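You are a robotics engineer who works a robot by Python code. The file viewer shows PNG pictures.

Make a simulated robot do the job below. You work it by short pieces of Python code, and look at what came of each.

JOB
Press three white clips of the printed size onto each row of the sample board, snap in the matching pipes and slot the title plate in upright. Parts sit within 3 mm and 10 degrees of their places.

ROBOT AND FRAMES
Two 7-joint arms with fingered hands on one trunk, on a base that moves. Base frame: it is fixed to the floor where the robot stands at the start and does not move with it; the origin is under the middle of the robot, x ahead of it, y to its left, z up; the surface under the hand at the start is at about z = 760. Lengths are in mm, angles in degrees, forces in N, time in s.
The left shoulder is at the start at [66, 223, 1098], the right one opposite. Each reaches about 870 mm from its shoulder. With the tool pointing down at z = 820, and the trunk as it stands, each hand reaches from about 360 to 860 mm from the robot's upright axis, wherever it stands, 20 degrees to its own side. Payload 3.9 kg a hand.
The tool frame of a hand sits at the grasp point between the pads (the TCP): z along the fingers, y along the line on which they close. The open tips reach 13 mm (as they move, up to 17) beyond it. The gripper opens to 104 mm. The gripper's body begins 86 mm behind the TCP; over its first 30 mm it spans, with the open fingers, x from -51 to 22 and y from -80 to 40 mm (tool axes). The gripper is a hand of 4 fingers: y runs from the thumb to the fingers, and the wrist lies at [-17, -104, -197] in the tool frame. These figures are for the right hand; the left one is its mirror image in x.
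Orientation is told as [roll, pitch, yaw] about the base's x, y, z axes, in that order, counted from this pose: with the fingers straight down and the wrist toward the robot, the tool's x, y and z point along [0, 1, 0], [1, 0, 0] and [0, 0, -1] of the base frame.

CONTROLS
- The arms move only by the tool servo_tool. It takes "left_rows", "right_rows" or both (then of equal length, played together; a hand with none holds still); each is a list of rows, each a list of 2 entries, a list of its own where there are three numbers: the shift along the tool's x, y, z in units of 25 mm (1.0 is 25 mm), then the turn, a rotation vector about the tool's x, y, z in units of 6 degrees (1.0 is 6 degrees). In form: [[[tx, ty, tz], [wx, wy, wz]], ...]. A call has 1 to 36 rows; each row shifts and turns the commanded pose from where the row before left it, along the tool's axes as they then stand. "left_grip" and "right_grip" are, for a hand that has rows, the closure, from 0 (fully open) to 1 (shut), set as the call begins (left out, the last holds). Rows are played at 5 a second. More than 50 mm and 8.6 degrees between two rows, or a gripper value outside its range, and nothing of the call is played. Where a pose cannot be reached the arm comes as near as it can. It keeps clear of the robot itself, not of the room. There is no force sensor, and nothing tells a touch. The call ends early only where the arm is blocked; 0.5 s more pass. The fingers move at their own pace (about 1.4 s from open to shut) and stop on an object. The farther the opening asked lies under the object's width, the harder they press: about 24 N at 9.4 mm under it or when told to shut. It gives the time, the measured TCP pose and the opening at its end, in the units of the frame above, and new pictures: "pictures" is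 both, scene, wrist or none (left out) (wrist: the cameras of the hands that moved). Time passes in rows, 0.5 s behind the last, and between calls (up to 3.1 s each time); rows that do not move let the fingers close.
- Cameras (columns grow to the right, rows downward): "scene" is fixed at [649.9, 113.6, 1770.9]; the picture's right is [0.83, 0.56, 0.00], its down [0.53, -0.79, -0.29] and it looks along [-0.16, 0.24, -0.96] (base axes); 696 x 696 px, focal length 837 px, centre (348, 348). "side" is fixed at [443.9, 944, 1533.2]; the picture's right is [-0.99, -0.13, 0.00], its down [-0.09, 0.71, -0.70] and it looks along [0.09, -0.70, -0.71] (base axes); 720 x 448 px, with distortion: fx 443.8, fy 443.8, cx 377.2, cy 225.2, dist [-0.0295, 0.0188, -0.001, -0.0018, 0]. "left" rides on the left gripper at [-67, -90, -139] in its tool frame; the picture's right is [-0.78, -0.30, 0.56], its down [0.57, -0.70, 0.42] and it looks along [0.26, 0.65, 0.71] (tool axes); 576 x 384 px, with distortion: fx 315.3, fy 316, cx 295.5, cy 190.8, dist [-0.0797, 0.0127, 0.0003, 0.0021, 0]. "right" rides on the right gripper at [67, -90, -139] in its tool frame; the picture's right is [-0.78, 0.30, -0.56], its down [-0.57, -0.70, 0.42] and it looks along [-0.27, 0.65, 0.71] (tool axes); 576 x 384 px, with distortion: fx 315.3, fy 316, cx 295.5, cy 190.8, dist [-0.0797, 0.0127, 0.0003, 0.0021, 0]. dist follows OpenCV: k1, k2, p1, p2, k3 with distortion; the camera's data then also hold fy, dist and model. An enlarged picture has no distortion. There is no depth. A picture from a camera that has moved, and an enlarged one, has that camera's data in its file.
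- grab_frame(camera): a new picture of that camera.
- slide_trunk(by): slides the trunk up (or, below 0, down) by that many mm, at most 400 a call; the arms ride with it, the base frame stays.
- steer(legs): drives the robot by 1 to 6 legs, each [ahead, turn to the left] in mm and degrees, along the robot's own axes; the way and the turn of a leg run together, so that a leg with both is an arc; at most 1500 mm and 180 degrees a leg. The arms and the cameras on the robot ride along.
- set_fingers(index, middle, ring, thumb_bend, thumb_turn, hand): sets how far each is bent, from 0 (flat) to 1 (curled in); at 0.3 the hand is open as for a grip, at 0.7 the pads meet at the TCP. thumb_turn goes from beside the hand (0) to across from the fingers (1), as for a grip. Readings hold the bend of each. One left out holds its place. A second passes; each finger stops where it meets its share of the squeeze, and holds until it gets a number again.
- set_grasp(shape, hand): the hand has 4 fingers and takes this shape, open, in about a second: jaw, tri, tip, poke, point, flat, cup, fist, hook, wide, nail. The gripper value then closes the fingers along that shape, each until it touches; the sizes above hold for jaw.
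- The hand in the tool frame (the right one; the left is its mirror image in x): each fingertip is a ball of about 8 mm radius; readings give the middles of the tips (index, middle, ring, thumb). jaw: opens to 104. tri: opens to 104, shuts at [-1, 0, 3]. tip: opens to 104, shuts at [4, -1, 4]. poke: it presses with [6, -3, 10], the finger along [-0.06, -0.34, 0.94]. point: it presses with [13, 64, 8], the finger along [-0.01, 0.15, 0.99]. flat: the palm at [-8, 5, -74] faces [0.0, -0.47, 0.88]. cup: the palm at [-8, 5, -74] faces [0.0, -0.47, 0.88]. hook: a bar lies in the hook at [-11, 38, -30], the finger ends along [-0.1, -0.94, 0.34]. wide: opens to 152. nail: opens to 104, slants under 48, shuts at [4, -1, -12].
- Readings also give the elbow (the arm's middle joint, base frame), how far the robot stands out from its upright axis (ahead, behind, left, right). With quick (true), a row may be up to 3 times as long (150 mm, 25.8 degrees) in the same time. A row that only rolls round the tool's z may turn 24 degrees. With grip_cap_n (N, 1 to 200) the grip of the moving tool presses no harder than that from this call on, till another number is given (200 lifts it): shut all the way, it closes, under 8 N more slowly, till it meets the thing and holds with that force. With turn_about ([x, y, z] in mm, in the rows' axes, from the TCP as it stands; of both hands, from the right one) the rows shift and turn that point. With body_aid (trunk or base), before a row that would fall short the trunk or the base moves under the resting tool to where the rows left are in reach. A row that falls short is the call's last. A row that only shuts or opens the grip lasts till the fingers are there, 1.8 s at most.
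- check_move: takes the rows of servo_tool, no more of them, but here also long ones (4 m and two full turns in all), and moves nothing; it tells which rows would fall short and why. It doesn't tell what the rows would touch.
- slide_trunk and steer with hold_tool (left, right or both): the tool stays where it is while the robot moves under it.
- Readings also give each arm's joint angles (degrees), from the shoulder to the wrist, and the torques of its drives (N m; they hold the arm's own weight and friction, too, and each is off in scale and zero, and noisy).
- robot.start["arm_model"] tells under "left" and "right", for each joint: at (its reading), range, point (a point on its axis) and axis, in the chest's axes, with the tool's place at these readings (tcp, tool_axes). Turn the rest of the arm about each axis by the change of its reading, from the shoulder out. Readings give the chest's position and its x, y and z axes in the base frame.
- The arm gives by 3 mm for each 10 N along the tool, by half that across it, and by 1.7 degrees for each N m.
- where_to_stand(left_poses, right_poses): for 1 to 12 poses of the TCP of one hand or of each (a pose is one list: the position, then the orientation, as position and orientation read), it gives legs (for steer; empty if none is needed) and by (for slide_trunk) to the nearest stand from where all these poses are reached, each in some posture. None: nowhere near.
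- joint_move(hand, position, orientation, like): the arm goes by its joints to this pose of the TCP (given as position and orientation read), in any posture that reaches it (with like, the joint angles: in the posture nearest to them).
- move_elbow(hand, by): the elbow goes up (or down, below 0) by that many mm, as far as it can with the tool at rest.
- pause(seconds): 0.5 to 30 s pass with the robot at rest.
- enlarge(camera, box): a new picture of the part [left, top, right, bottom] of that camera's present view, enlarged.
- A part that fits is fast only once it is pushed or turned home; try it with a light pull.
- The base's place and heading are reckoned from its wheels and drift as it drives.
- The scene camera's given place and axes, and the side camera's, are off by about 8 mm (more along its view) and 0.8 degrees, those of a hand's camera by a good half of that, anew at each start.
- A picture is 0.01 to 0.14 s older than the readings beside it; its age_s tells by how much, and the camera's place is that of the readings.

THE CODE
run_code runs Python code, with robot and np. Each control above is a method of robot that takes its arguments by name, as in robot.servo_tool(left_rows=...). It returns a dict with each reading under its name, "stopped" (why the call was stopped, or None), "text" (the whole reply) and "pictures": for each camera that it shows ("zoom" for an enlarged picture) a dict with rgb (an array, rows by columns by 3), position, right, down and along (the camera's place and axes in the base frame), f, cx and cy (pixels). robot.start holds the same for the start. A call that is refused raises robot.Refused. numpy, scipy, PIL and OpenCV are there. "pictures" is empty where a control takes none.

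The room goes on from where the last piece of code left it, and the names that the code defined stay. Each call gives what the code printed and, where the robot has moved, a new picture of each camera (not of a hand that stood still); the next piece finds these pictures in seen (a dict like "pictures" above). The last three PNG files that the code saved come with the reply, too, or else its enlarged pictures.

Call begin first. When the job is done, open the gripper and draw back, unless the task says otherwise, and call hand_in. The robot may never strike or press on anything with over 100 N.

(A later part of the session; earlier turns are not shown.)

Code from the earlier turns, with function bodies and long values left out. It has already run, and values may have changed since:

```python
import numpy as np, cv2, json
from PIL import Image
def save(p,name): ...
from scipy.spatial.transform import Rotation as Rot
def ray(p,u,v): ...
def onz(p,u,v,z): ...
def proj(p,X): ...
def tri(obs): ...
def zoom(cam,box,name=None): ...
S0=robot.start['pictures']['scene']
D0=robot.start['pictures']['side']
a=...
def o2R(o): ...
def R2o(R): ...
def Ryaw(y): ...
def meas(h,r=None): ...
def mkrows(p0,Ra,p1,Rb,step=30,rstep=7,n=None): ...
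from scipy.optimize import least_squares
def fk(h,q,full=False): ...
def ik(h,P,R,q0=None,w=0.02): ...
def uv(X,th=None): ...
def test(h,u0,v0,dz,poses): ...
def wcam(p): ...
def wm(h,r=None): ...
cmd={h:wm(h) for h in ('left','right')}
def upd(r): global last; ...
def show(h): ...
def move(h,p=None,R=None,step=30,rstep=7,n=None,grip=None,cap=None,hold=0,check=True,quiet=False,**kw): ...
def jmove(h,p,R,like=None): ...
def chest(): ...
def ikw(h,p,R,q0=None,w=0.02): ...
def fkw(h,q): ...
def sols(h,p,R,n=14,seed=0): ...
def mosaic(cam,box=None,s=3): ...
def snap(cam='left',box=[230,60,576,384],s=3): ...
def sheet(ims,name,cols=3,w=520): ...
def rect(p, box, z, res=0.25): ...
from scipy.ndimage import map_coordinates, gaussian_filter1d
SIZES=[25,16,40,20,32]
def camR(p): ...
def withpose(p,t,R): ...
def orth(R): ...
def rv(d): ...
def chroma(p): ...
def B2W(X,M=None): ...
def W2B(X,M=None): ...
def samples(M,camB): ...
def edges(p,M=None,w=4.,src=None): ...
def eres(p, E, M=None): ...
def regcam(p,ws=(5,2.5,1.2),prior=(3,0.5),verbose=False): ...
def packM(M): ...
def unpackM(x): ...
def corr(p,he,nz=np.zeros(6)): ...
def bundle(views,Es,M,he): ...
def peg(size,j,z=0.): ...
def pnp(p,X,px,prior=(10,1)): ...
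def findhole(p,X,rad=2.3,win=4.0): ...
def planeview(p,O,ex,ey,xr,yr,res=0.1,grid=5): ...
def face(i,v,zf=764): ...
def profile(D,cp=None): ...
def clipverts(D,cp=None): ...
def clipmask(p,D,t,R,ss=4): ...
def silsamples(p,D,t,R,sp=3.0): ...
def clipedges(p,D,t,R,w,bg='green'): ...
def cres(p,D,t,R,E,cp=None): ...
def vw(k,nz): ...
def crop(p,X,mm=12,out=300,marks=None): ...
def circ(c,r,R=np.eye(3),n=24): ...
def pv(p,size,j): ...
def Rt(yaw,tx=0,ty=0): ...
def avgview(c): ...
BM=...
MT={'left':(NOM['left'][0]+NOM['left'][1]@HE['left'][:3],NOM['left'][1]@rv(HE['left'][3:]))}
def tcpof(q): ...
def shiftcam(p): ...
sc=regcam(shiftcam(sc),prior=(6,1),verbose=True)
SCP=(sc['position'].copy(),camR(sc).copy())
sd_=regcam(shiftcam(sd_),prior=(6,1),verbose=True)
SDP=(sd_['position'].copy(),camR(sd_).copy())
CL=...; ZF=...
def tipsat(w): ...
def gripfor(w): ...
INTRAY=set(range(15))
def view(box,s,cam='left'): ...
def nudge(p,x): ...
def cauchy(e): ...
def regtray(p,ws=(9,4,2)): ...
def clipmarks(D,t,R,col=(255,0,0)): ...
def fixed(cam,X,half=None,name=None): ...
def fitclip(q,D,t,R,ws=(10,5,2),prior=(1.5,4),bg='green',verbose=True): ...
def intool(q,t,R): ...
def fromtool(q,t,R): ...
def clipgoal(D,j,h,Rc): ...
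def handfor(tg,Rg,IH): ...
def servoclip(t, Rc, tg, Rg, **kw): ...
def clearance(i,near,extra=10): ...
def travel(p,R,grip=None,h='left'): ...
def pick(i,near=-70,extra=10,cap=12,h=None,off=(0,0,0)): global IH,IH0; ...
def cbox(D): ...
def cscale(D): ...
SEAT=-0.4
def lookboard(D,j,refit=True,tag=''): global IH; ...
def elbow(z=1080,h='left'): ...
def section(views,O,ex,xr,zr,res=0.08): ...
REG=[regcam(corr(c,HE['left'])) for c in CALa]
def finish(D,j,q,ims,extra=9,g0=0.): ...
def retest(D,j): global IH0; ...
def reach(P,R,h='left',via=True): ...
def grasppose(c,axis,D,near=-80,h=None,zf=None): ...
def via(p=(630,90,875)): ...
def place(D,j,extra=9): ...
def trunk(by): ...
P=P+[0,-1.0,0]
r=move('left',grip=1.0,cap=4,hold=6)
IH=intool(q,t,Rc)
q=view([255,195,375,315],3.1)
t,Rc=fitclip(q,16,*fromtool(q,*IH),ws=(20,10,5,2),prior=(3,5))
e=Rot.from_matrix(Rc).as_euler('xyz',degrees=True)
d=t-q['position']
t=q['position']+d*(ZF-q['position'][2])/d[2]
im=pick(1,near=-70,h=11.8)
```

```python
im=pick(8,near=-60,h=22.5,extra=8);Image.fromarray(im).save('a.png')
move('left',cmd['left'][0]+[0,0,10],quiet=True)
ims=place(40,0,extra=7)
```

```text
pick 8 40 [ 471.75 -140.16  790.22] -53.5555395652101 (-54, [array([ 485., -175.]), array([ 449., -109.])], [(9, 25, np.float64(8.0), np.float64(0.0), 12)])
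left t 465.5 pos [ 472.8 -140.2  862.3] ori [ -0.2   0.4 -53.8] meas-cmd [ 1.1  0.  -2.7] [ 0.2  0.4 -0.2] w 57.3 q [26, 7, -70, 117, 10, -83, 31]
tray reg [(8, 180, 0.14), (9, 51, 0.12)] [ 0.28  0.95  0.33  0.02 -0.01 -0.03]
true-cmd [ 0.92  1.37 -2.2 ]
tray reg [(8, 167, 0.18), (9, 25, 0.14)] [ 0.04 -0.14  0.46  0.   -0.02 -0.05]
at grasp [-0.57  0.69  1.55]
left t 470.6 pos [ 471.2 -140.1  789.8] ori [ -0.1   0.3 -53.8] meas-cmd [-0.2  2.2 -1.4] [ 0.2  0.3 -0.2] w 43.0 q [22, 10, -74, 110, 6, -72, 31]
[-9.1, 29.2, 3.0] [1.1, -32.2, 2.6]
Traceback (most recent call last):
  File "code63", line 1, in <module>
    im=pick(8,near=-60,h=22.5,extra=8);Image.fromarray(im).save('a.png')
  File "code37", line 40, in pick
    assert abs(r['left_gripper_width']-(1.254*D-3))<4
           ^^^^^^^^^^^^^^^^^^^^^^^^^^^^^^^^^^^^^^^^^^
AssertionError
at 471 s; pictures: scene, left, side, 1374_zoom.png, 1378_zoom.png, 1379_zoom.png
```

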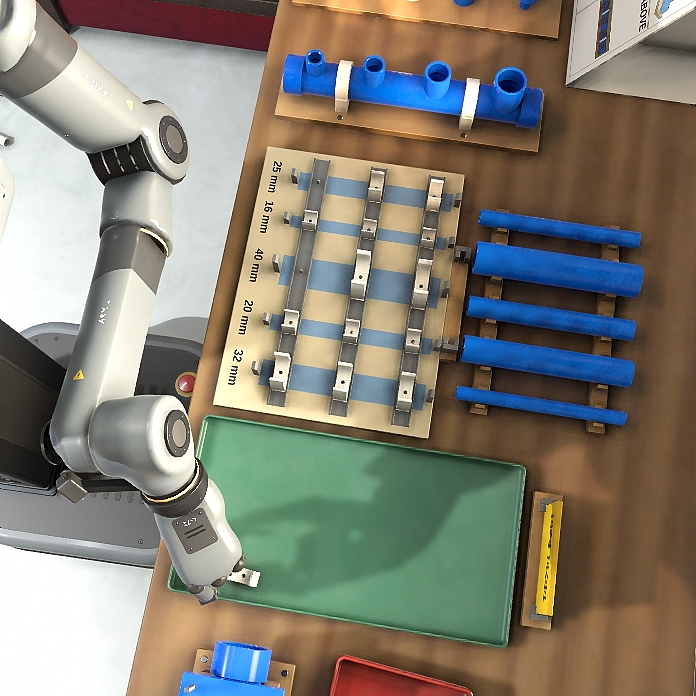

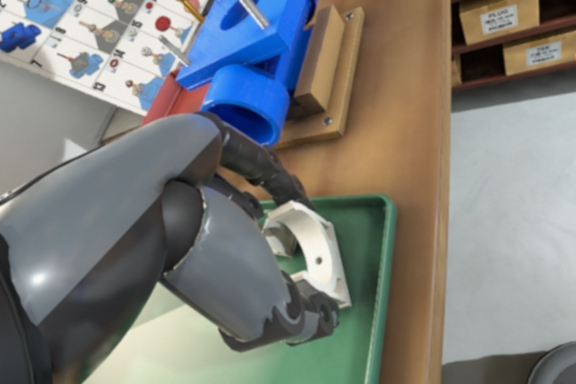

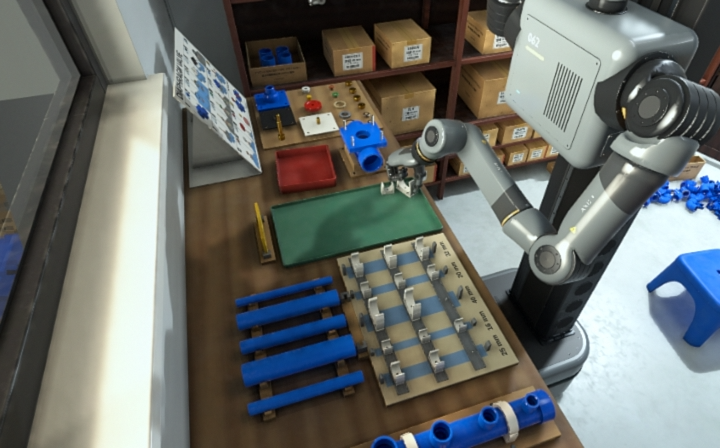

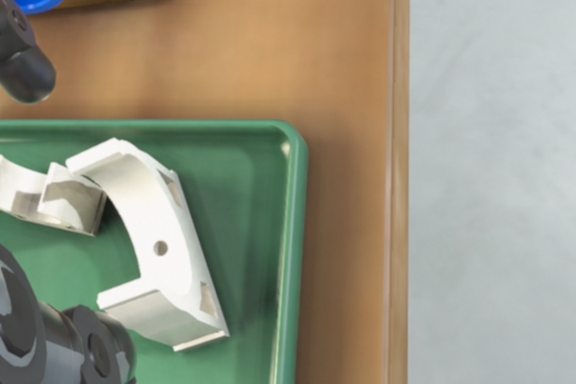

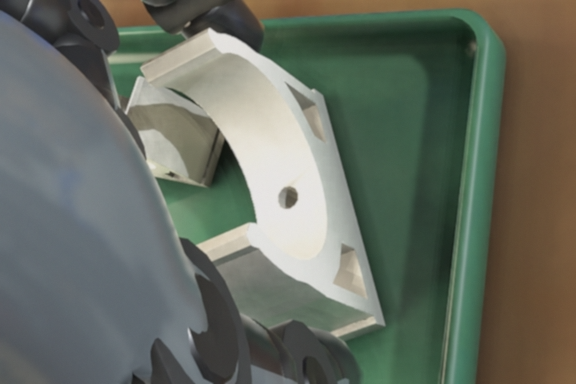

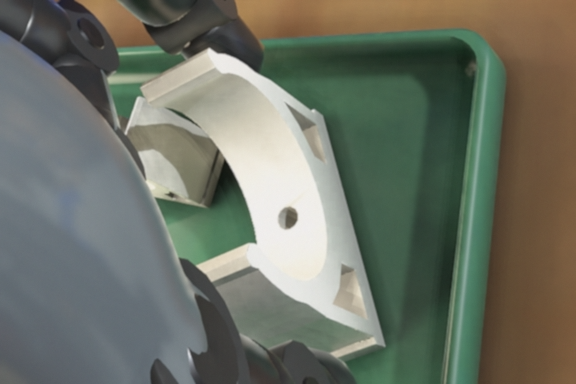

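```python
INTRAY.discard(8);D=40
q=view(cbox(D),cscale(D));t,Rc=fitclip(q,D,np.r_[CL[8,:2],ZF],rv([0,0,CL[8,2]]),ws=(14,7,4,2));IHg=intool(q,t,Rc)
move('left',cmd['left'][0]+[0,0,14],step=6,hold=1,quiet=True)
move('left',cmd['left'][0]+[0,30,30],step=12,quiet=True)
move('left',cmd['left'][0]+[60,30,0],step=20,hold=1,quiet=True)
q2=view(cbox(D),cscale(D));t,Rc=fitclip(q2,D,*fromtool(q2,*IHg),ws=(10,5,2));IH=IH0=intool(q2,t,Rc)
print('in hand',IH[0],'tilt',Rot.from_matrix(Rc).as_euler('xyz',degrees=True))
Image.fromarray(crop(q2,t+[0,0,D*0.5],D*0.9+10,450,clipmarks(D,t,Rc))).save('a.png')
move('left',np.r_[cmd['left'][0][:2],875],step=20,quiet=True)
travel((560,60,875),Ryaw(-78));elbow(1140)
ims=place(40,0,extra=7)
```

```text
clip fit n 139 mad 0.06 dx [-0.84 -0.87 -0.74  0.3   0.03 -1.66] sd [0.15 0.13 0.28 0.2  0.11 0.09]
clip fit n 171 mad 0.06 dx [-0.14  0.46 -0.24 -0.02 -0.36  1.08] sd [0.09 0.09 0.19 0.15 0.08 0.09]
in hand [-3.83 -1.04 26.79] tilt [  0.32  -0.38 115.65]
left t 476.3 pos [563.2  60.3 873.6] ori [  0.    0.1 -78. ] meas-cmd [ 3.2  0.3 -1.4] [ 0.1  0.  -0. ] w 43.1 q [25, 40, -41, 128, 59, -74, -14]
left t 477.7 pos [563.3  60.3 873.3] ori [  0.1   0.3 -78. ] meas-cmd [ 3.3  0.3 -1.7] [ 0.3 -0.  -0. ] w 43.0 q [59, 63, -76, 130, 71, -43, 1]
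elbow [158.4, 600.2, 1141.0]
left t 479.5 pos [514.  214.1 874.8] ori [ -0.1   0.  -78.9] meas-cmd [ 1.9 -1.3 -0.2] [ 0.1  0.2 -0.1] w 43.0 q [52, 95, -72, 141, 99, -35, -34]
hover n 51 clip-seat [ 0.56 -0.34 15.57] tilt [ 0.3 -0.1 -0.1] give [ 0.55 -0.38 -0.28] slip [ 0.02 -0.01  0.06] tq 7.28 9.84
above n 47 clip-seat [1.11 0.52 9.99] tilt [ 0.3 -0.1 -0. ] give [ 1.66  0.1  -0.39] slip [-0.01 -0.02  0.05] tq 7.68 10.15
above n 45 clip-seat [-0.13  0.32 10.88] tilt [ 0.4 -0.1  0. ] give [1.51 0.4  0.4 ] slip [-0.   -0.02  0.05] tq 7.51 9.56
tip   n 42 clip-seat [0.04 0.17 4.19] tilt [ 0.4 -1.1 -0. ] give [ 1.15  0.65 -1.02] slip [0.39 0.1  0.05] tq 7.29 9.41
down  n 37 clip-seat [0.06 0.02 0.81] tilt [ 0.4 -1.9  0. ] give [ 0.87  0.58 -0.39] slip [ 0.73  0.12 -0.13] tq 6.68 8.82
press n 34 clip-seat [ 1.04 -1.49 -0.88] tilt [-1.  -0.7  0.8] give [ 1.84 -0.06  4.11] slip [ 0.48  0.94 -0.06] tq 5.35 5.41
pull  n 35 clip-seat [ 0.38 -0.16  0.1 ] tilt [-0.1 -0.2  0. ] give [ 1.48  0.11 -1.71] slip [ 0.48 -0.29  0.07] tq 7.09 8.65
hand rose 1.1 of a commanded 3.2; pull mm 2.1
left t 492.7 pos [510.5 213.9 865.5] ori [  0.3   0.1 -79.1] meas-cmd [-0.1 -0.8  0.5] [ 0.2 -0.2 -0.3] w 58.8 q [49, 94, -72, 141, 96, -34, -33]
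at 493 s; pictures: scene, left, side, a.png, b.png
```

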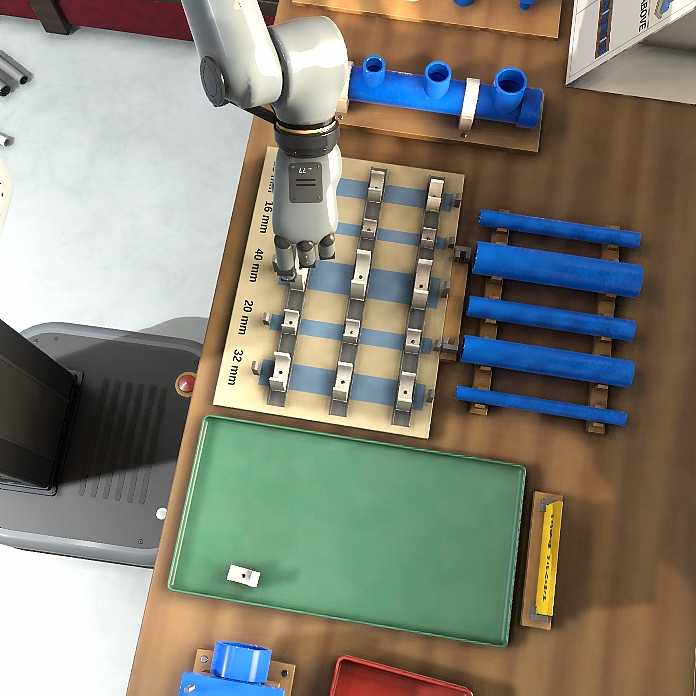

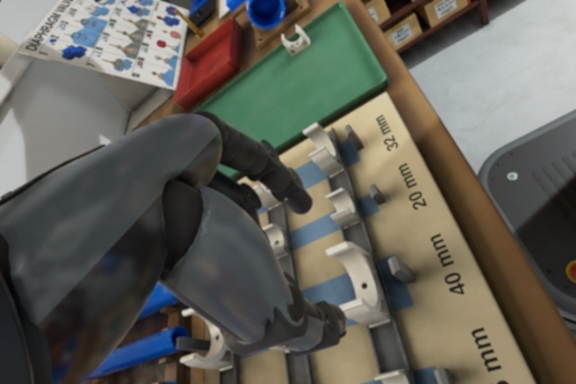

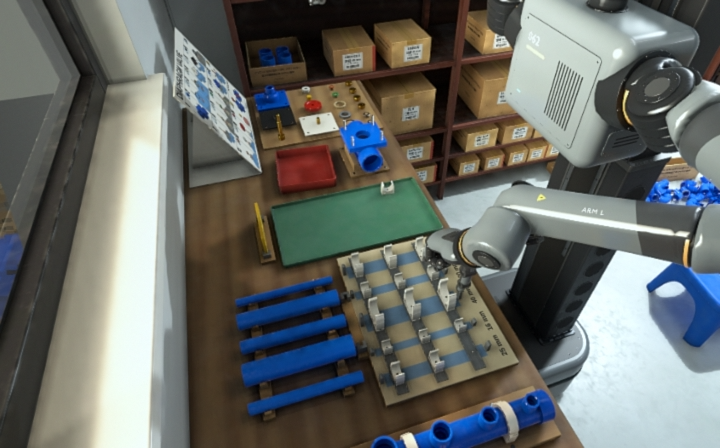

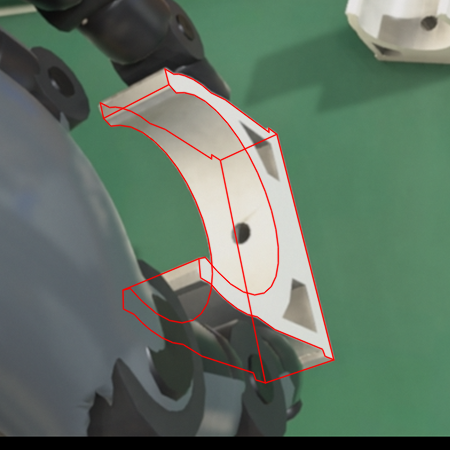

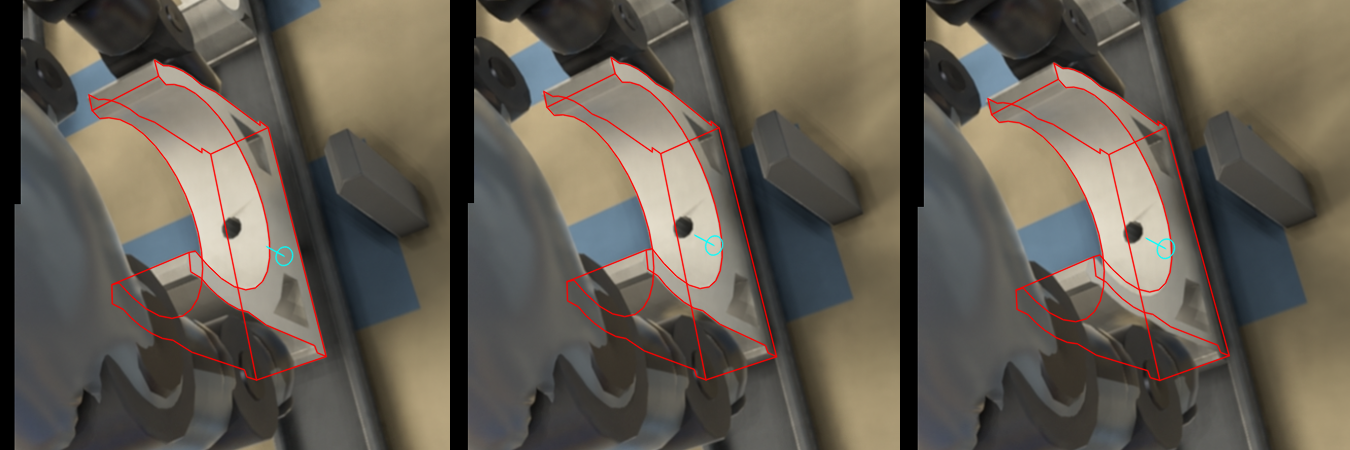

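```python
a=fixed('scene',np.array([520,-215,830.]),half=85,name='a.png');b=fixed('side',np.array([530,-290,830.]),half=60,name='b.png')
print({k:v for k,v in a.items() if k in('f','cx','cy')})
for near in (0,-170):
    P,R,yaw=grasppose(CL[9],CL[9,2],25,near);print(yaw,'camera',(P+R@MT['left'][0]).round(),'curled',(P+R@[45,30,-35]).round(),reach(P,R)[:150])
```

```text
Traceback (most recent call last):
  File "code65", line 1, in <module>
    a=fixed('scene',np.array([520,-215,830.]),half=85,name='a.png');b=fixed('side',np.array([530,-290,830.]),half=60,name='b.png')
  File "code30", line 37, in fixed
    z=withpose(zoom(cam,[c[0]-hw,c[1]-hh,c[0]+hw,c[1]+hh],name),*P_);z['cam']=cam;return z
               ~~~~^^^^^^^^^^^^^^^^^^^^^^^^^^^^^^^^^^^^^^^^^^^^
  File "code2", line 32, in zoom
    p=robot.enlarge(camera=cam,box=[int(round(b)) for b in box])['pictures']['zoom']
      ~~~~~~~~~~~~~^^^^^^^^^^^^^^^^^^^^^^^^^^^^^^^^^^^^^^^^^^^^^
Refused: 720 is not a number from 0 to 696
at 493 s; pictures: none, as the robot has not moved
```

```python
def fixed(cam,X,half=None,name=None):
    P_=SCP if cam=='scene' else SDP;p0=withpose(wcam(S0 if cam=='scene' else D0),*P_);c=proj(p0,X)
    hw,hh=((58,58) if cam=='scene' else (60,37.5)) if half is None else (half,half*(1 if cam=='scene' else 0.62))
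    W,H=(696,696) if cam=='scene' else (720,448);c=np.clip(c,[hw,hh],[W-hw,H-hh])
    z=withpose(zoom(cam,[c[0]-hw,c[1]-hh,c[0]+hw,c[1]+hh],name),*P_);z['cam']=cam;return z
a=fixed('scene',np.array([520,-215,830.]),half=85,name='a.png');b=fixed('side',np.array([530,-290,830.]),half=60,name='b.png')
for near in (0,-170):
    P,R,yaw=grasppose(CL[9],CL[9,2],25,near);print(yaw,'camera',(P+R@MT['left'][0]).round(),'curled',(P+R@[45,30,-35]).round(),reach(P,R)[:150])
```

```text
7.652949390114145 camera [ 436. -225.  920.] curled [ 538. -102.  815.] every row is in reach
-172.34705060988586 camera [591. -84. 920.] curled [ 488. -207.  815.] every row is in reach
at 493 s; pictures: scene, side, a.png, b.png
```

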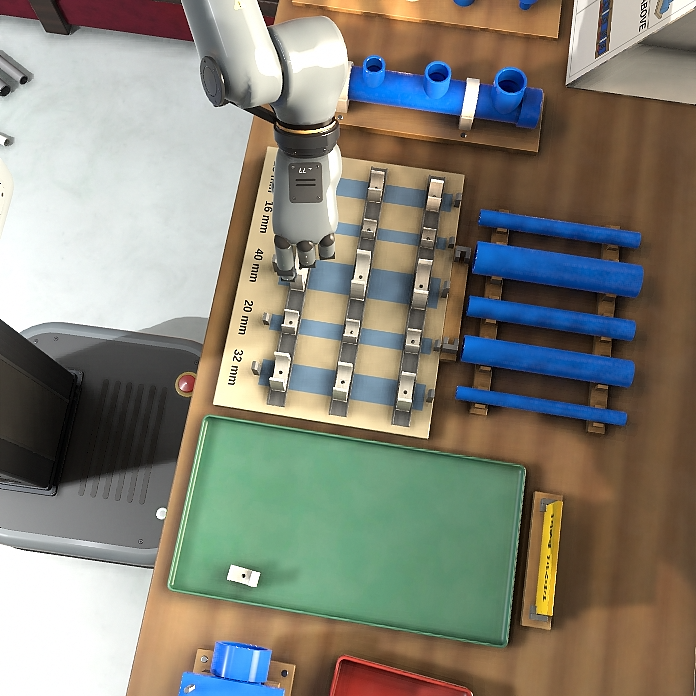

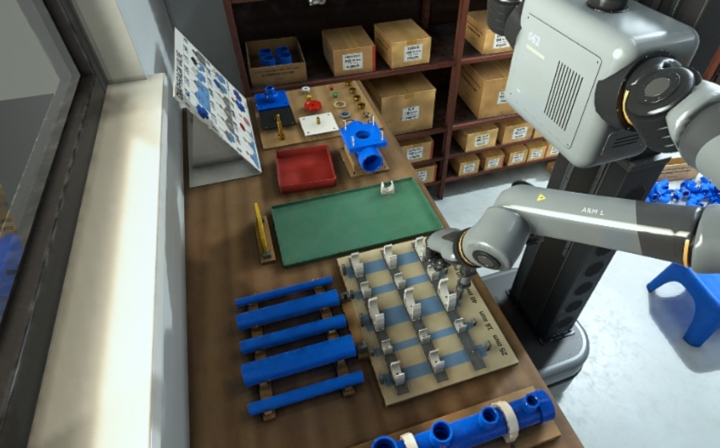

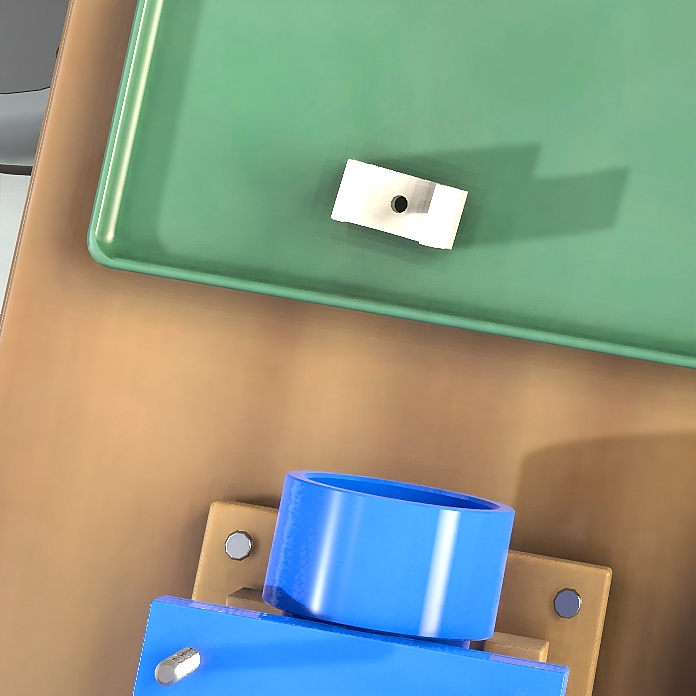

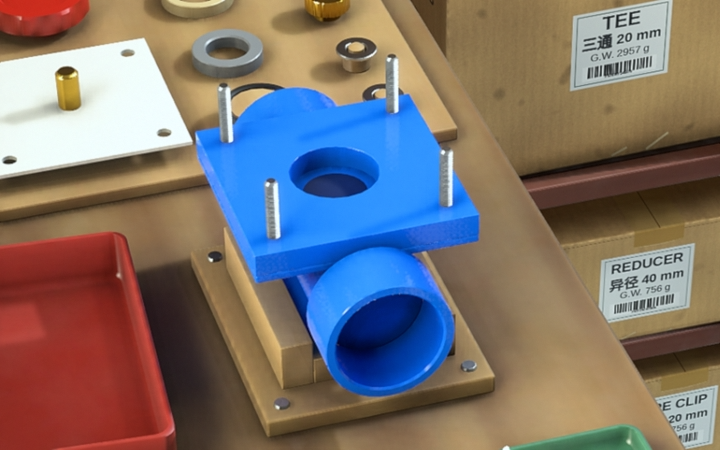

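```python
print('stud',tri([(a,166,671),(b,447,150)]),'stub',tri([(a,400,492),(b,391,342)]))
P,R,yaw=grasppose(CL[9],CL[9,2],25,0)
stud=tri([(a,166,671),(b,447,150)])[0];print('camera to stud',np.linalg.norm(P+R@MT['left'][0]-stud))
```

```text
stud (array([ 493.88, -268.22,  877.08]), [0.16661955702752052, 0.1666195570275303]) stub (array([ 533.36, -224.61,  812.69]), [0.18291713823412564, 0.18291713823416014])
camera to stud 84.09839538758324
at 493 s; pictures: none, as the robot has not moved
```

```python
move('left',(560,60,875),-60)
im=pick(9,near=0);Image.fromarray(im).save('a.png')
travel((570,60,875),Ryaw(-75));elbow(1140)
ims=place(25,0)
```

```text
left t 494.3 pos [559.2  59.4 875. ] ori [ -0.    0.1 -60. ] meas-cmd [-0.8 -0.6  0. ] [ 0.1  0.1 -0. ] w 58.8 q [52, 63, -74, 135, 48, -48, 29]
pick 9 25 [ 514.15 -150.53  780.22] 7.652949390114145 (8, [array([ 543., -156.]), array([ 485., -154.])], [])
left t 496.9 pos [ 514.  -150.2  862.6] ori [-0.  -0.1  7.9] meas-cmd [-0.2  0.3 -2.4] [ 0.  -0.1  0.2] w 41.0 q [52, -2, -82, 100, 13, -110, 104]
tray reg [(9, 145, 0.13)] [-0.14  1.24  0.93  0.    0.    0.  ]
true-cmd [-0.45  0.81 -1.87]
tray reg [(9, 163, 0.09)] [-0.55  0.6   0.24 -0.01 -0.    0.01]
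at grasp [ 0.76 -0.06  0.52]
left t 502.1 pos [ 515.9 -151.8  781. ] ori [0.  0.  7.7] meas-cmd [ 1.3 -0.5 -1.1] [0. 0. 0.] w 25.8 q [48, -2, -89, 91, 10, -100, 108]
[-8.5, 17.9, 4.1] [-0.2, -24.2, 2.6]
clip fit n 154 mad 0.07 dx [-0.24  0.43  0.27  0.16 -0.28 -1.91] sd [0.1  0.1  0.18 0.26 0.11 0.13]
in hand [-3.27 -2.45 16.24] tilt [ 0.13 -0.32 -6.99]
left t 507.1 pos [571.5  60.2 873.3] ori [  0.2  -0.2 -74.7] meas-cmd [ 1.5  0.2 -1.7] [-0.1 -0.2  0.3] w 26.2 q [67, 64, -84, 130, 69, -38, 7]
left t 509.6 pos [511.  337.9 873.8] ori [ -0.1   0.3 -74.7] meas-cmd [ 0.4 -0.3 -1.2] [ 0.1  0.1 -0.1] w 26.2 q [59, 110, -82, 132, 129, -39, -66]
left t 512.3 pos [509.7 338.3 873.9] ori [ -0.2   0.3 -74.7] meas-cmd [-0.9  0.1 -1.1] [ 0.   0.2 -0.1] w 25.8 q [-19, 87, 4, 130, 109, -56, -54]
elbow [-73.7, 570.7, 1164.7]
hover n 34 clip-seat [ 0.58  0.38 13.59] tilt [0.7 0.4 1.2] give [ 0.89  0.37 -1.02] slip [-0.27 -0.07  0.3 ] tq 4.79 11.37
above n 39 clip-seat [ 0.11 -0.27  8.92] tilt [-0.  -0.2  0.1] give [ 0.98  0.07 -1.19] slip [-0.29 -0.1   0.29] tq 5.78 11.22
tip   n 36 clip-seat [-0.2   0.09  4.8 ] tilt [-0.  -0.5  0.1] give [ 0.67  0.18 -0.98] slip [-0.19 -0.06  0.29] tq 5.63 10.71
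down  n 34 clip-seat [-0.27  0.17  0.32] tilt [ 0.2  0.1 -0.4] give [ 0.5   0.26 -0.86] slip [-0.26 -0.15  0.1 ] tq 4.73 11.02
press n 33 clip-seat [ 0.13 -0.39  0.04] tilt [-0.  -0.2  0.3] give [ 0.54 -0.15  3.01] slip [ 0.    0.1  -0.25] tq 3.1 6.76
pull  n 30 clip-seat [-0.21  0.18  0.77] tilt [ 0.3  0.1 -0.1] give [ 0.51  0.04 -3.22] slip [-0.15 -0.37  0.19] tq 5.41 11.73
hand rose 1.17 of a commanded 3.2; pull mm 2.03
left t 524.7 pos [512.7 338.2 864.7] ori [  0.3  -0.6 -75.8] meas-cmd [ 2.8  0.  -0.3] [-0.  -0.1  0.1] w 41.2 q [-18, 86, 2, 128, 109, -56, -56]
at 525 s; pictures: scene, left, side, a.png, b.png
```

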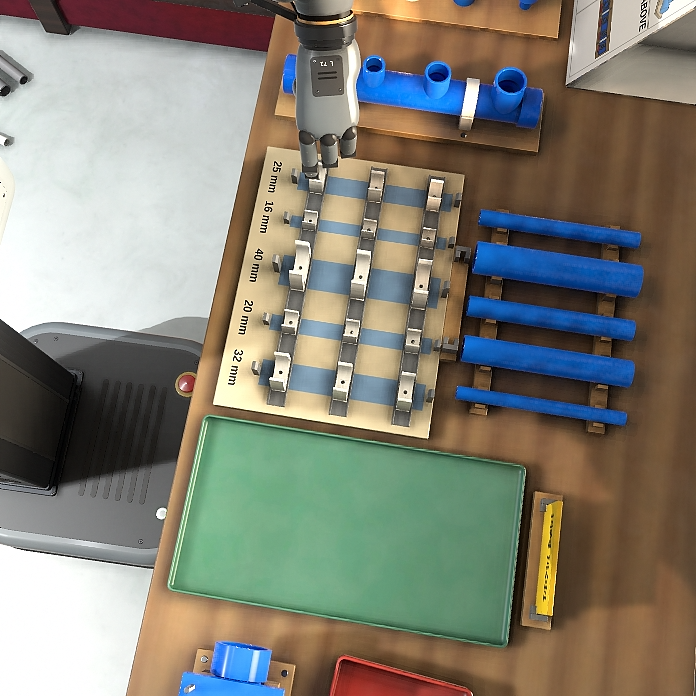

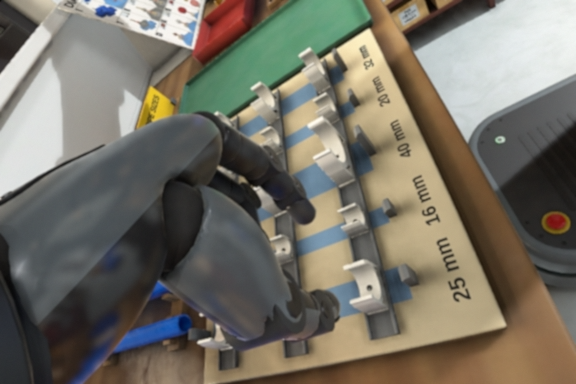

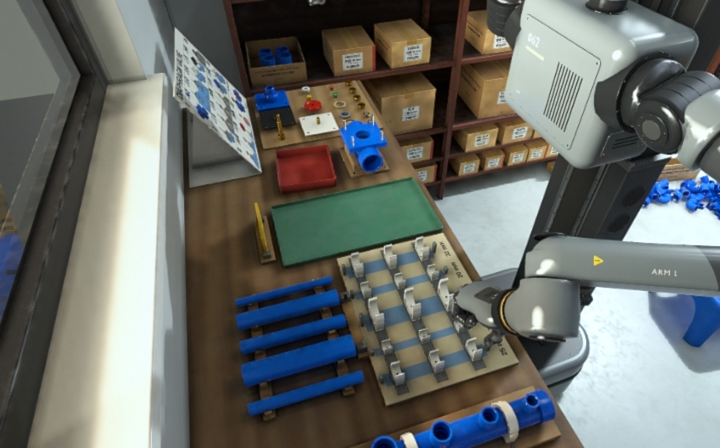

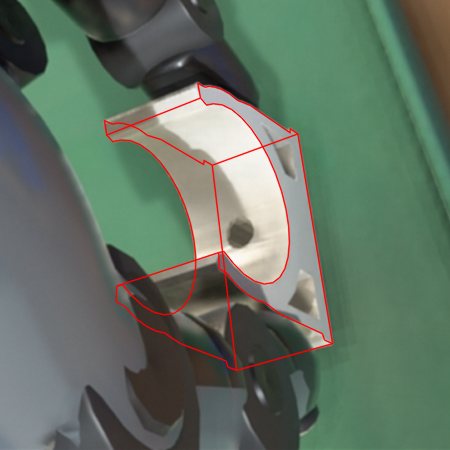

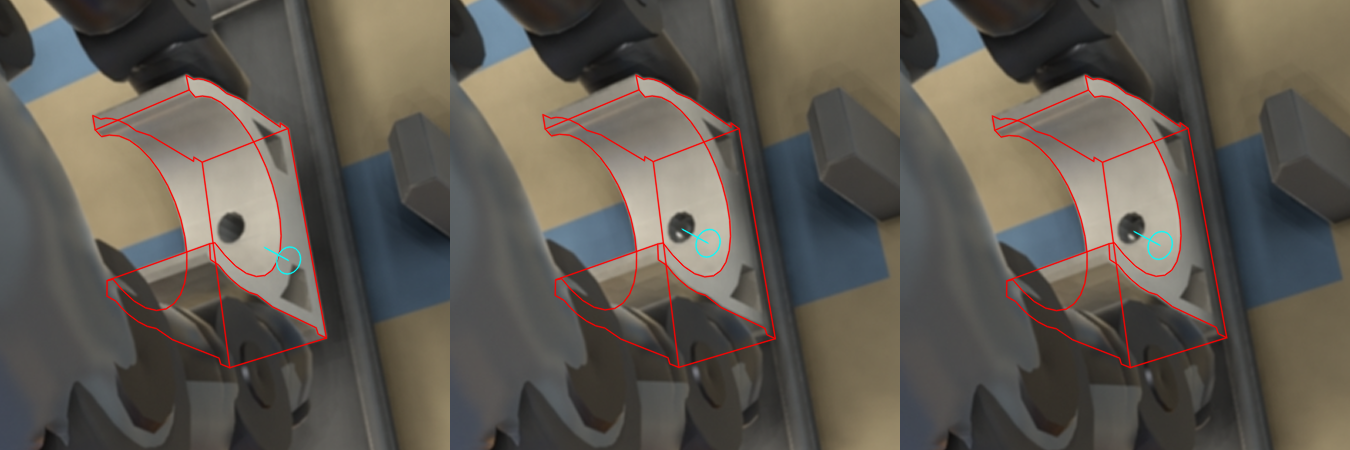

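```python
move('left',(520,470,980),-70)
def fmos(cam,box,s):
    m=mosaic(cam,box,s);q=withpose(m,*(SCP if cam=='scene' else SDP));return q
scm=fmos('scene',[210,130,660,450],4);sdm=fmos('side',[220,230,530,430],5)
def overlay(p,marks):
    im=p['rgb'].copy()
    for P,col in marks:
        q=proj(p,P).reshape(-1,2)-.5;cv2.polylines(im,[np.round(q*16).astype(np.int32)],False,col,1,cv2.LINE_AA,4)
    return im
mk=sum([clipmarks(D,peg(D,j,2+SEAT),rv([0,0,BM['yaw']+90])) for D in SIZES for j in range(3)],[])
Image.fromarray(overlay(scm,mk)).save('a.png');Image.fromarray(overlay(sdm,mk)).save('b.png')
```

```text
left t 526.4 pos [521.8 469.6 977.8] ori [ -0.1  -0.3 -70.3] meas-cmd [ 1.8 -0.4 -2.2] [-0.3 -0.  -0.3] w 41.2 q [-29, 84, 34, 112, 122, -79, -63]
at 526 s; pictures: scene, left, side, a.png, b.png
```

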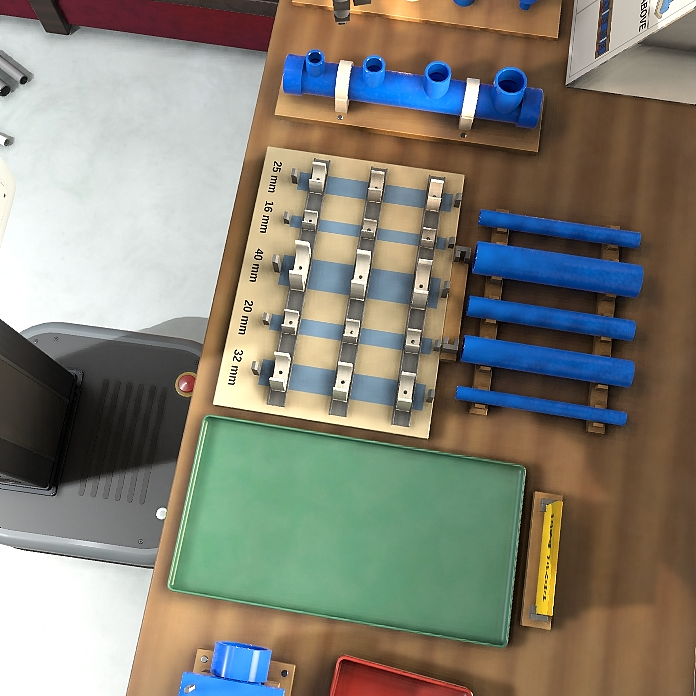

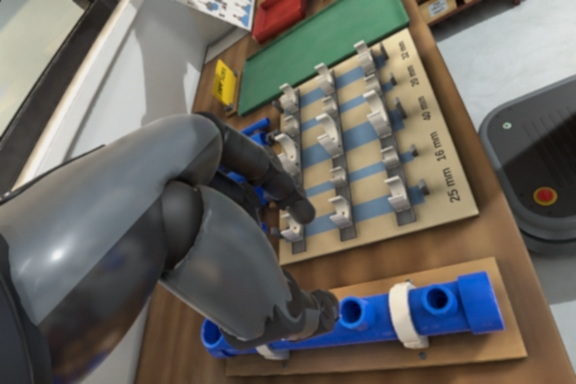

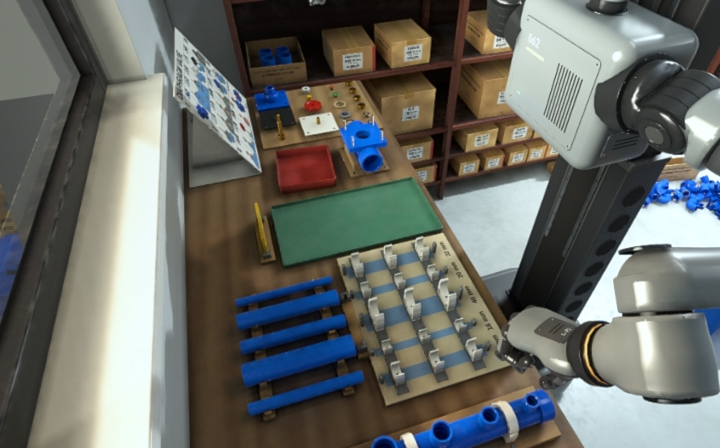

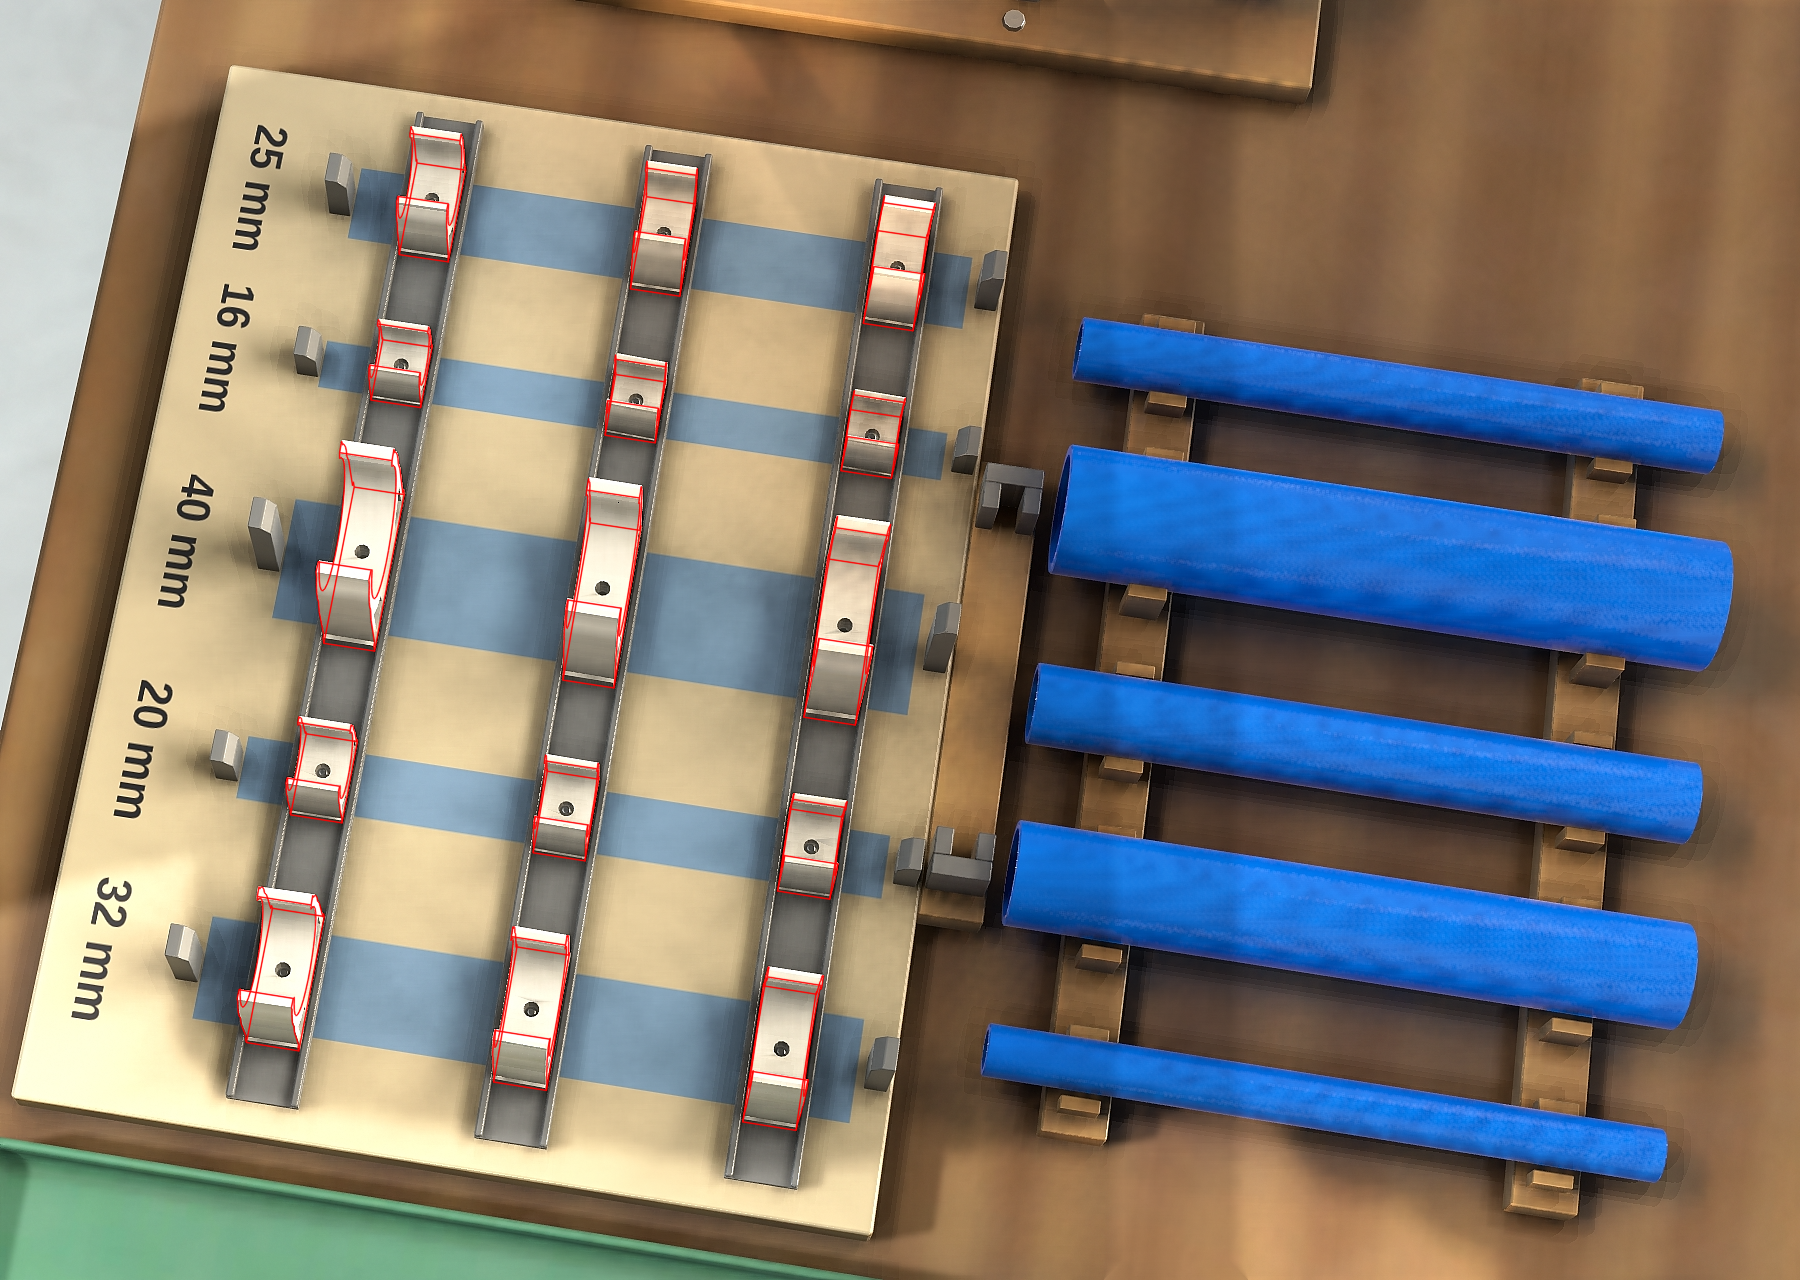

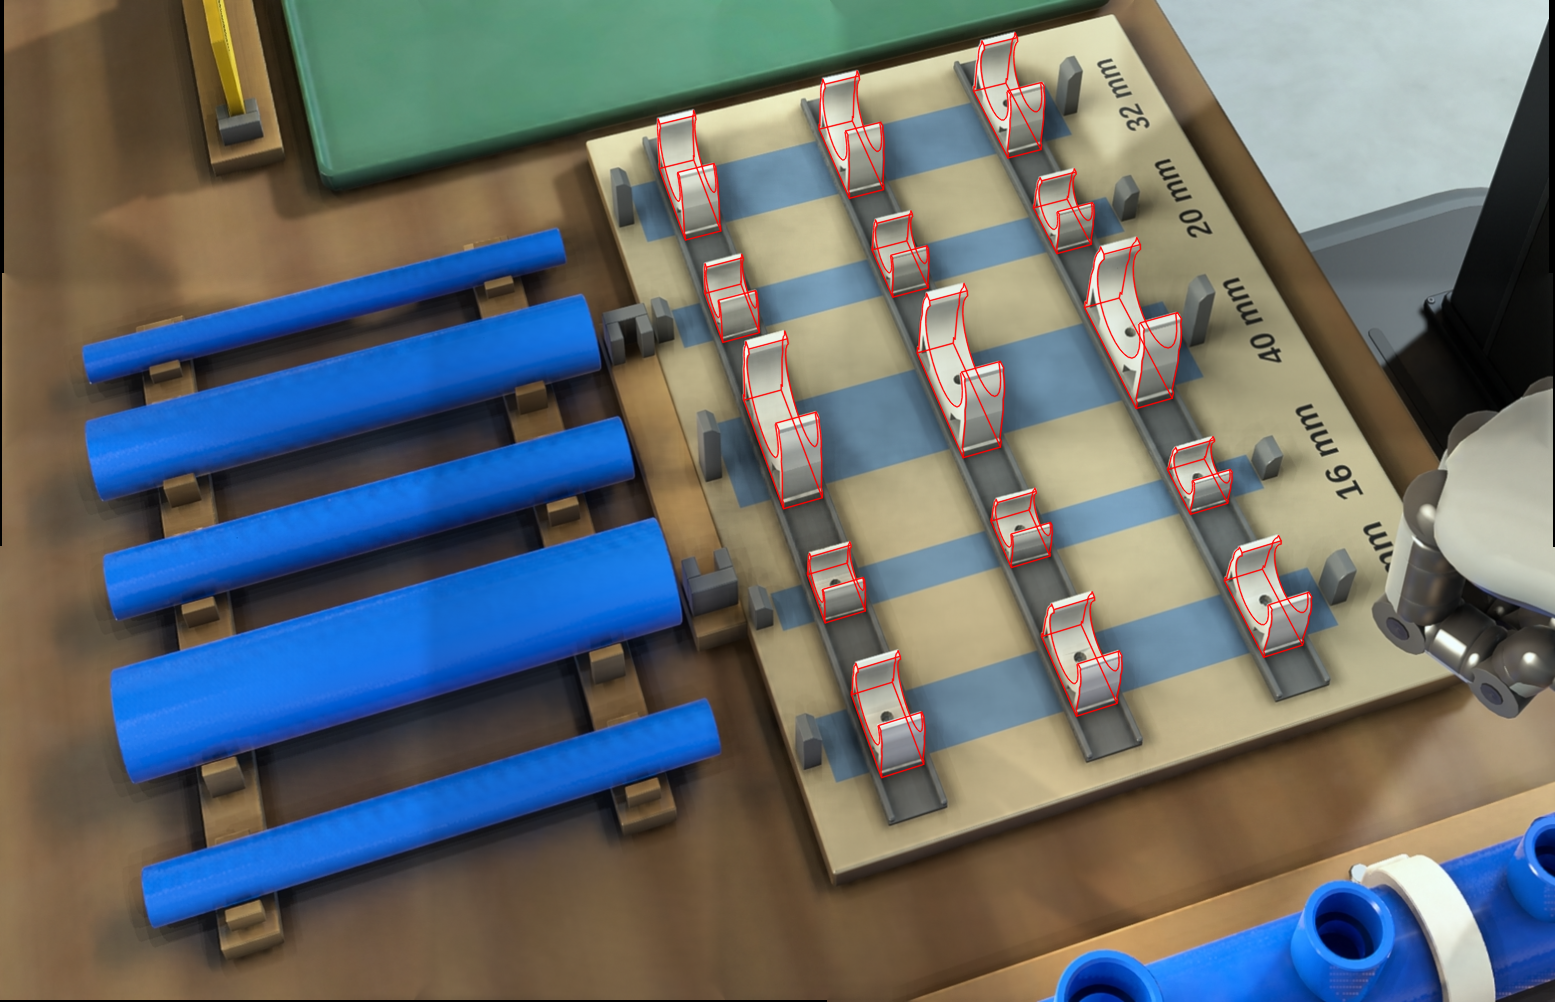

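```python
def pipepts(D,L,t,R,sa):   # sa: (s in -1..1, angle)
    return np.c_[sa[:,0]*L/2,D/2*np.cos(sa[:,1]),D/2*np.sin(sa[:,1])]@R.T+t
def pipeedges(p,D,L,t,R,w,sp=5):
    an=np.linspace(0,2*np.pi,120,endpoint=False);sa=np.r_[np.c_[-np.ones(120),an],np.c_[np.ones(120),an]]
    X=pipepts(D,L,t,R,sa)
    if ((X-p['position'])@p['along']).min()<20: return np.zeros((0,6))
    px=proj(p,X);h=cv2.convexHull(px.astype(np.float32),returnPoints=False).ravel();cen=px.mean(0);S=[]
    for a,b in zip(h,np.roll(h,-1)):
        d=px[b]-px[a];Ln=np.hypot(*d)
        if Ln<1e-3: continue
        n=np.array([d[1],-d[0]])/Ln
        if n@(px[a]-cen)<0: n=-n
        if sa[a,0]!=sa[b,0]:
            for s in np.linspace(-0.97,0.97,70): S.append((s,sa[a,1],*n))
        else: S.append((*sa[a],*n))
    S=np.array(S);P0=proj(p,pipepts(D,L,t,R,S[:,:2]))
    if 'sm' not in p or p['sm'].shape!=p['rgb'].shape: p['sm']=cv2.GaussianBlur(p['rgb'].astype(np.float32),(0,0),0.6)
    ts=np.arange(-w-4,w+4.01,0.25);q=P0[:,None]+ts[None,:,None]*S[:,None,2:4]
    c=np.stack([map_coordinates(p['sm'][...,k],[q[...,1]-.5,q[...,0]-.5],order=1,cval=0) for k in range(3)],-1);out=[]
    for k in range(len(S)):
        if c[k].sum(1).min()<5: continue
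        bl=(c[k,:,2]-c[k,:,0])/(c[k,:,2]+c[k,:,0]+6);g=-np.gradient(gaussian_filter1d(bl,3));i=16+np.argmax(g[16:-16])
        hi,lo=bl[i-13:i-8].mean(),bl[i+9:i+14].mean()
        if hi<0.5 or lo>0.33 or hi-lo<0.3: continue
        a=c[k,i-13:i-8].mean(0);b=c[k,i+9:i+14].mean(0);seg=(c[k,i-9:i+10]-(a+b)/2)@(a-b);z=np.where((seg[:-1]>0)&(seg[1:]<=0))[0]
        if len(z)!=1: continue
        tt=ts[i-9+z[0]]+0.25*seg[z[0]]/(seg[z[0]]-seg[z[0]+1]);out.append((*S[k,:2],*(P0[k]+tt*S[k,2:4]),*S[k,2:4]))
    return np.array(out).reshape(-1,6)
def pres(p,D,L,t,R,E): return ((proj(p,pipepts(D,L,t,R,E[:,:2])).reshape(-1,2)-E[:,2:4])*E[:,4:6]).sum(1)
def fitpipe(views,D,t,R,L=200.,ws=(12,6,3),prior=(5,3),free=False,verbose=True):
    x=np.zeros(7);pose=lambda x:(D+x[5],L+x[6],t+R@x[:3],R@rv([0,x[3],x[4]]))
    for w in ws:
        O=[(p,pipeedges(p,*pose(x),w)) for p in views];O=[(p,E) for p,E in O if len(E)>5]
        s=least_squares(lambda x:np.concatenate([cauchy((pres(p,*pose(x),E)+0.15)/(0.2*w))*0.5 for p,E in O]+[x[:3]/prior[0],x[3:5]/prior[1],x[5:]/(3 if free else 0.01)]),x);x=s.x
    sd=np.sqrt(np.diag(np.linalg.inv(s.jac.T@s.jac)))
    if verbose: print('pipe fit',[(len(E),int((abs(E[:,0])==1).sum()),float(np.median(abs(pres(p,*pose(x),E))).round(2))) for p,E in O],'dx',x.round(2),'sd',sd[:5].round(2))
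    return pose(x)
def pipemarks(D,t,R,L=200.,col=(255,0,0)):
    an=np.linspace(0,2*np.pi,41);return [(pipepts(D,L,t,R,np.c_[np.full(41,s),an]),col) for s in (-1,1)]+[(np.array([t-R[:,0]*L/2,t+R[:,0]*L/2]),col)]
PIPES={}
for D,a_,b_ in [(20,(1400,395),(432,812)),(40,(1392,557),(396,650)),(25,(1364,752),(369,519)),(32,(1352,924),(344,397)),(16,(1324,1103),(325,306))]:
    t,e=tri([(scm,*a_),(sdm,*b_)])
    Df,Lf,t,R=fitpipe([scm,sdm],D,t,rv([0,0,0.7]),free=True);print(D,round(Df,2),round(Lf,2),t,R[:,0]);PIPES[D]=(t,R)
ex,ey=rv([0,0,BM['yaw']])[:,0],rv([0,0,BM['yaw']])[:,1]
sheet([planeview(p,peg(40,1)+ey*b,ex,[0,0,1],xr,(-5,42),res=0.08,grid=2) for p,b in ((sc,-4),(REG[2],4),(sd_,4)) for xr in ((-116,-92),(92,116))],'a.png',6,300)
```

```text
pipe fit [(229, 99, 0.24), (204, 111, 0.38)] dx [-2.07 -0.32 -0.14  0.05  0.01 -0.12 -0.36] sd [0.04 0.03 0.07 0.07 0.03]
20 19.88 199.64 [817.06 325.98 780.09] [ 1.    0.01 -0.  ]
pipe fit [(169, 95, 0.27), (203, 98, 0.27)] dx [-2.58 -0.66  0.33  0.07 -0.01 -0.26 -0.42] sd [0.04 0.04 0.1  0.07 0.04]
40 39.74 199.58 [817.72 266.74 790.33] [ 1.    0.01 -0.  ]
pipe fit [(185, 92, 0.25), (229, 96, 0.29)] dx [-2.14 -0.66  0.46  0.06 -0.02 -0.23 -0.25] sd [0.04 0.03 0.07 0.07 0.03]
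25 24.77 199.75 [818.33 205.39 782.82] [ 1.    0.01 -0.  ]
pipe fit [(198, 95, 0.31), (235, 104, 0.28)] dx [-2.27 -0.53  0.14  0.06 -0.02 -0.22 -0.48] sd [0.04 0.03 0.08 0.07 0.03]
32 31.78 199.52 [819.05 149.82 786.43] [ 1.    0.01 -0.  ]
pipe fit [(187, 98, 0.31), (241, 113, 0.27)] dx [-1.69 -0.04  0.61 -0.03 -0.03 -0.28 -0.48] sd [0.04 0.04 0.08 0.07 0.03]
16 15.72 199.52 [819.69  96.76 778.25] [1.   0.01 0.  ]
at 526 s; pictures: a.png
```

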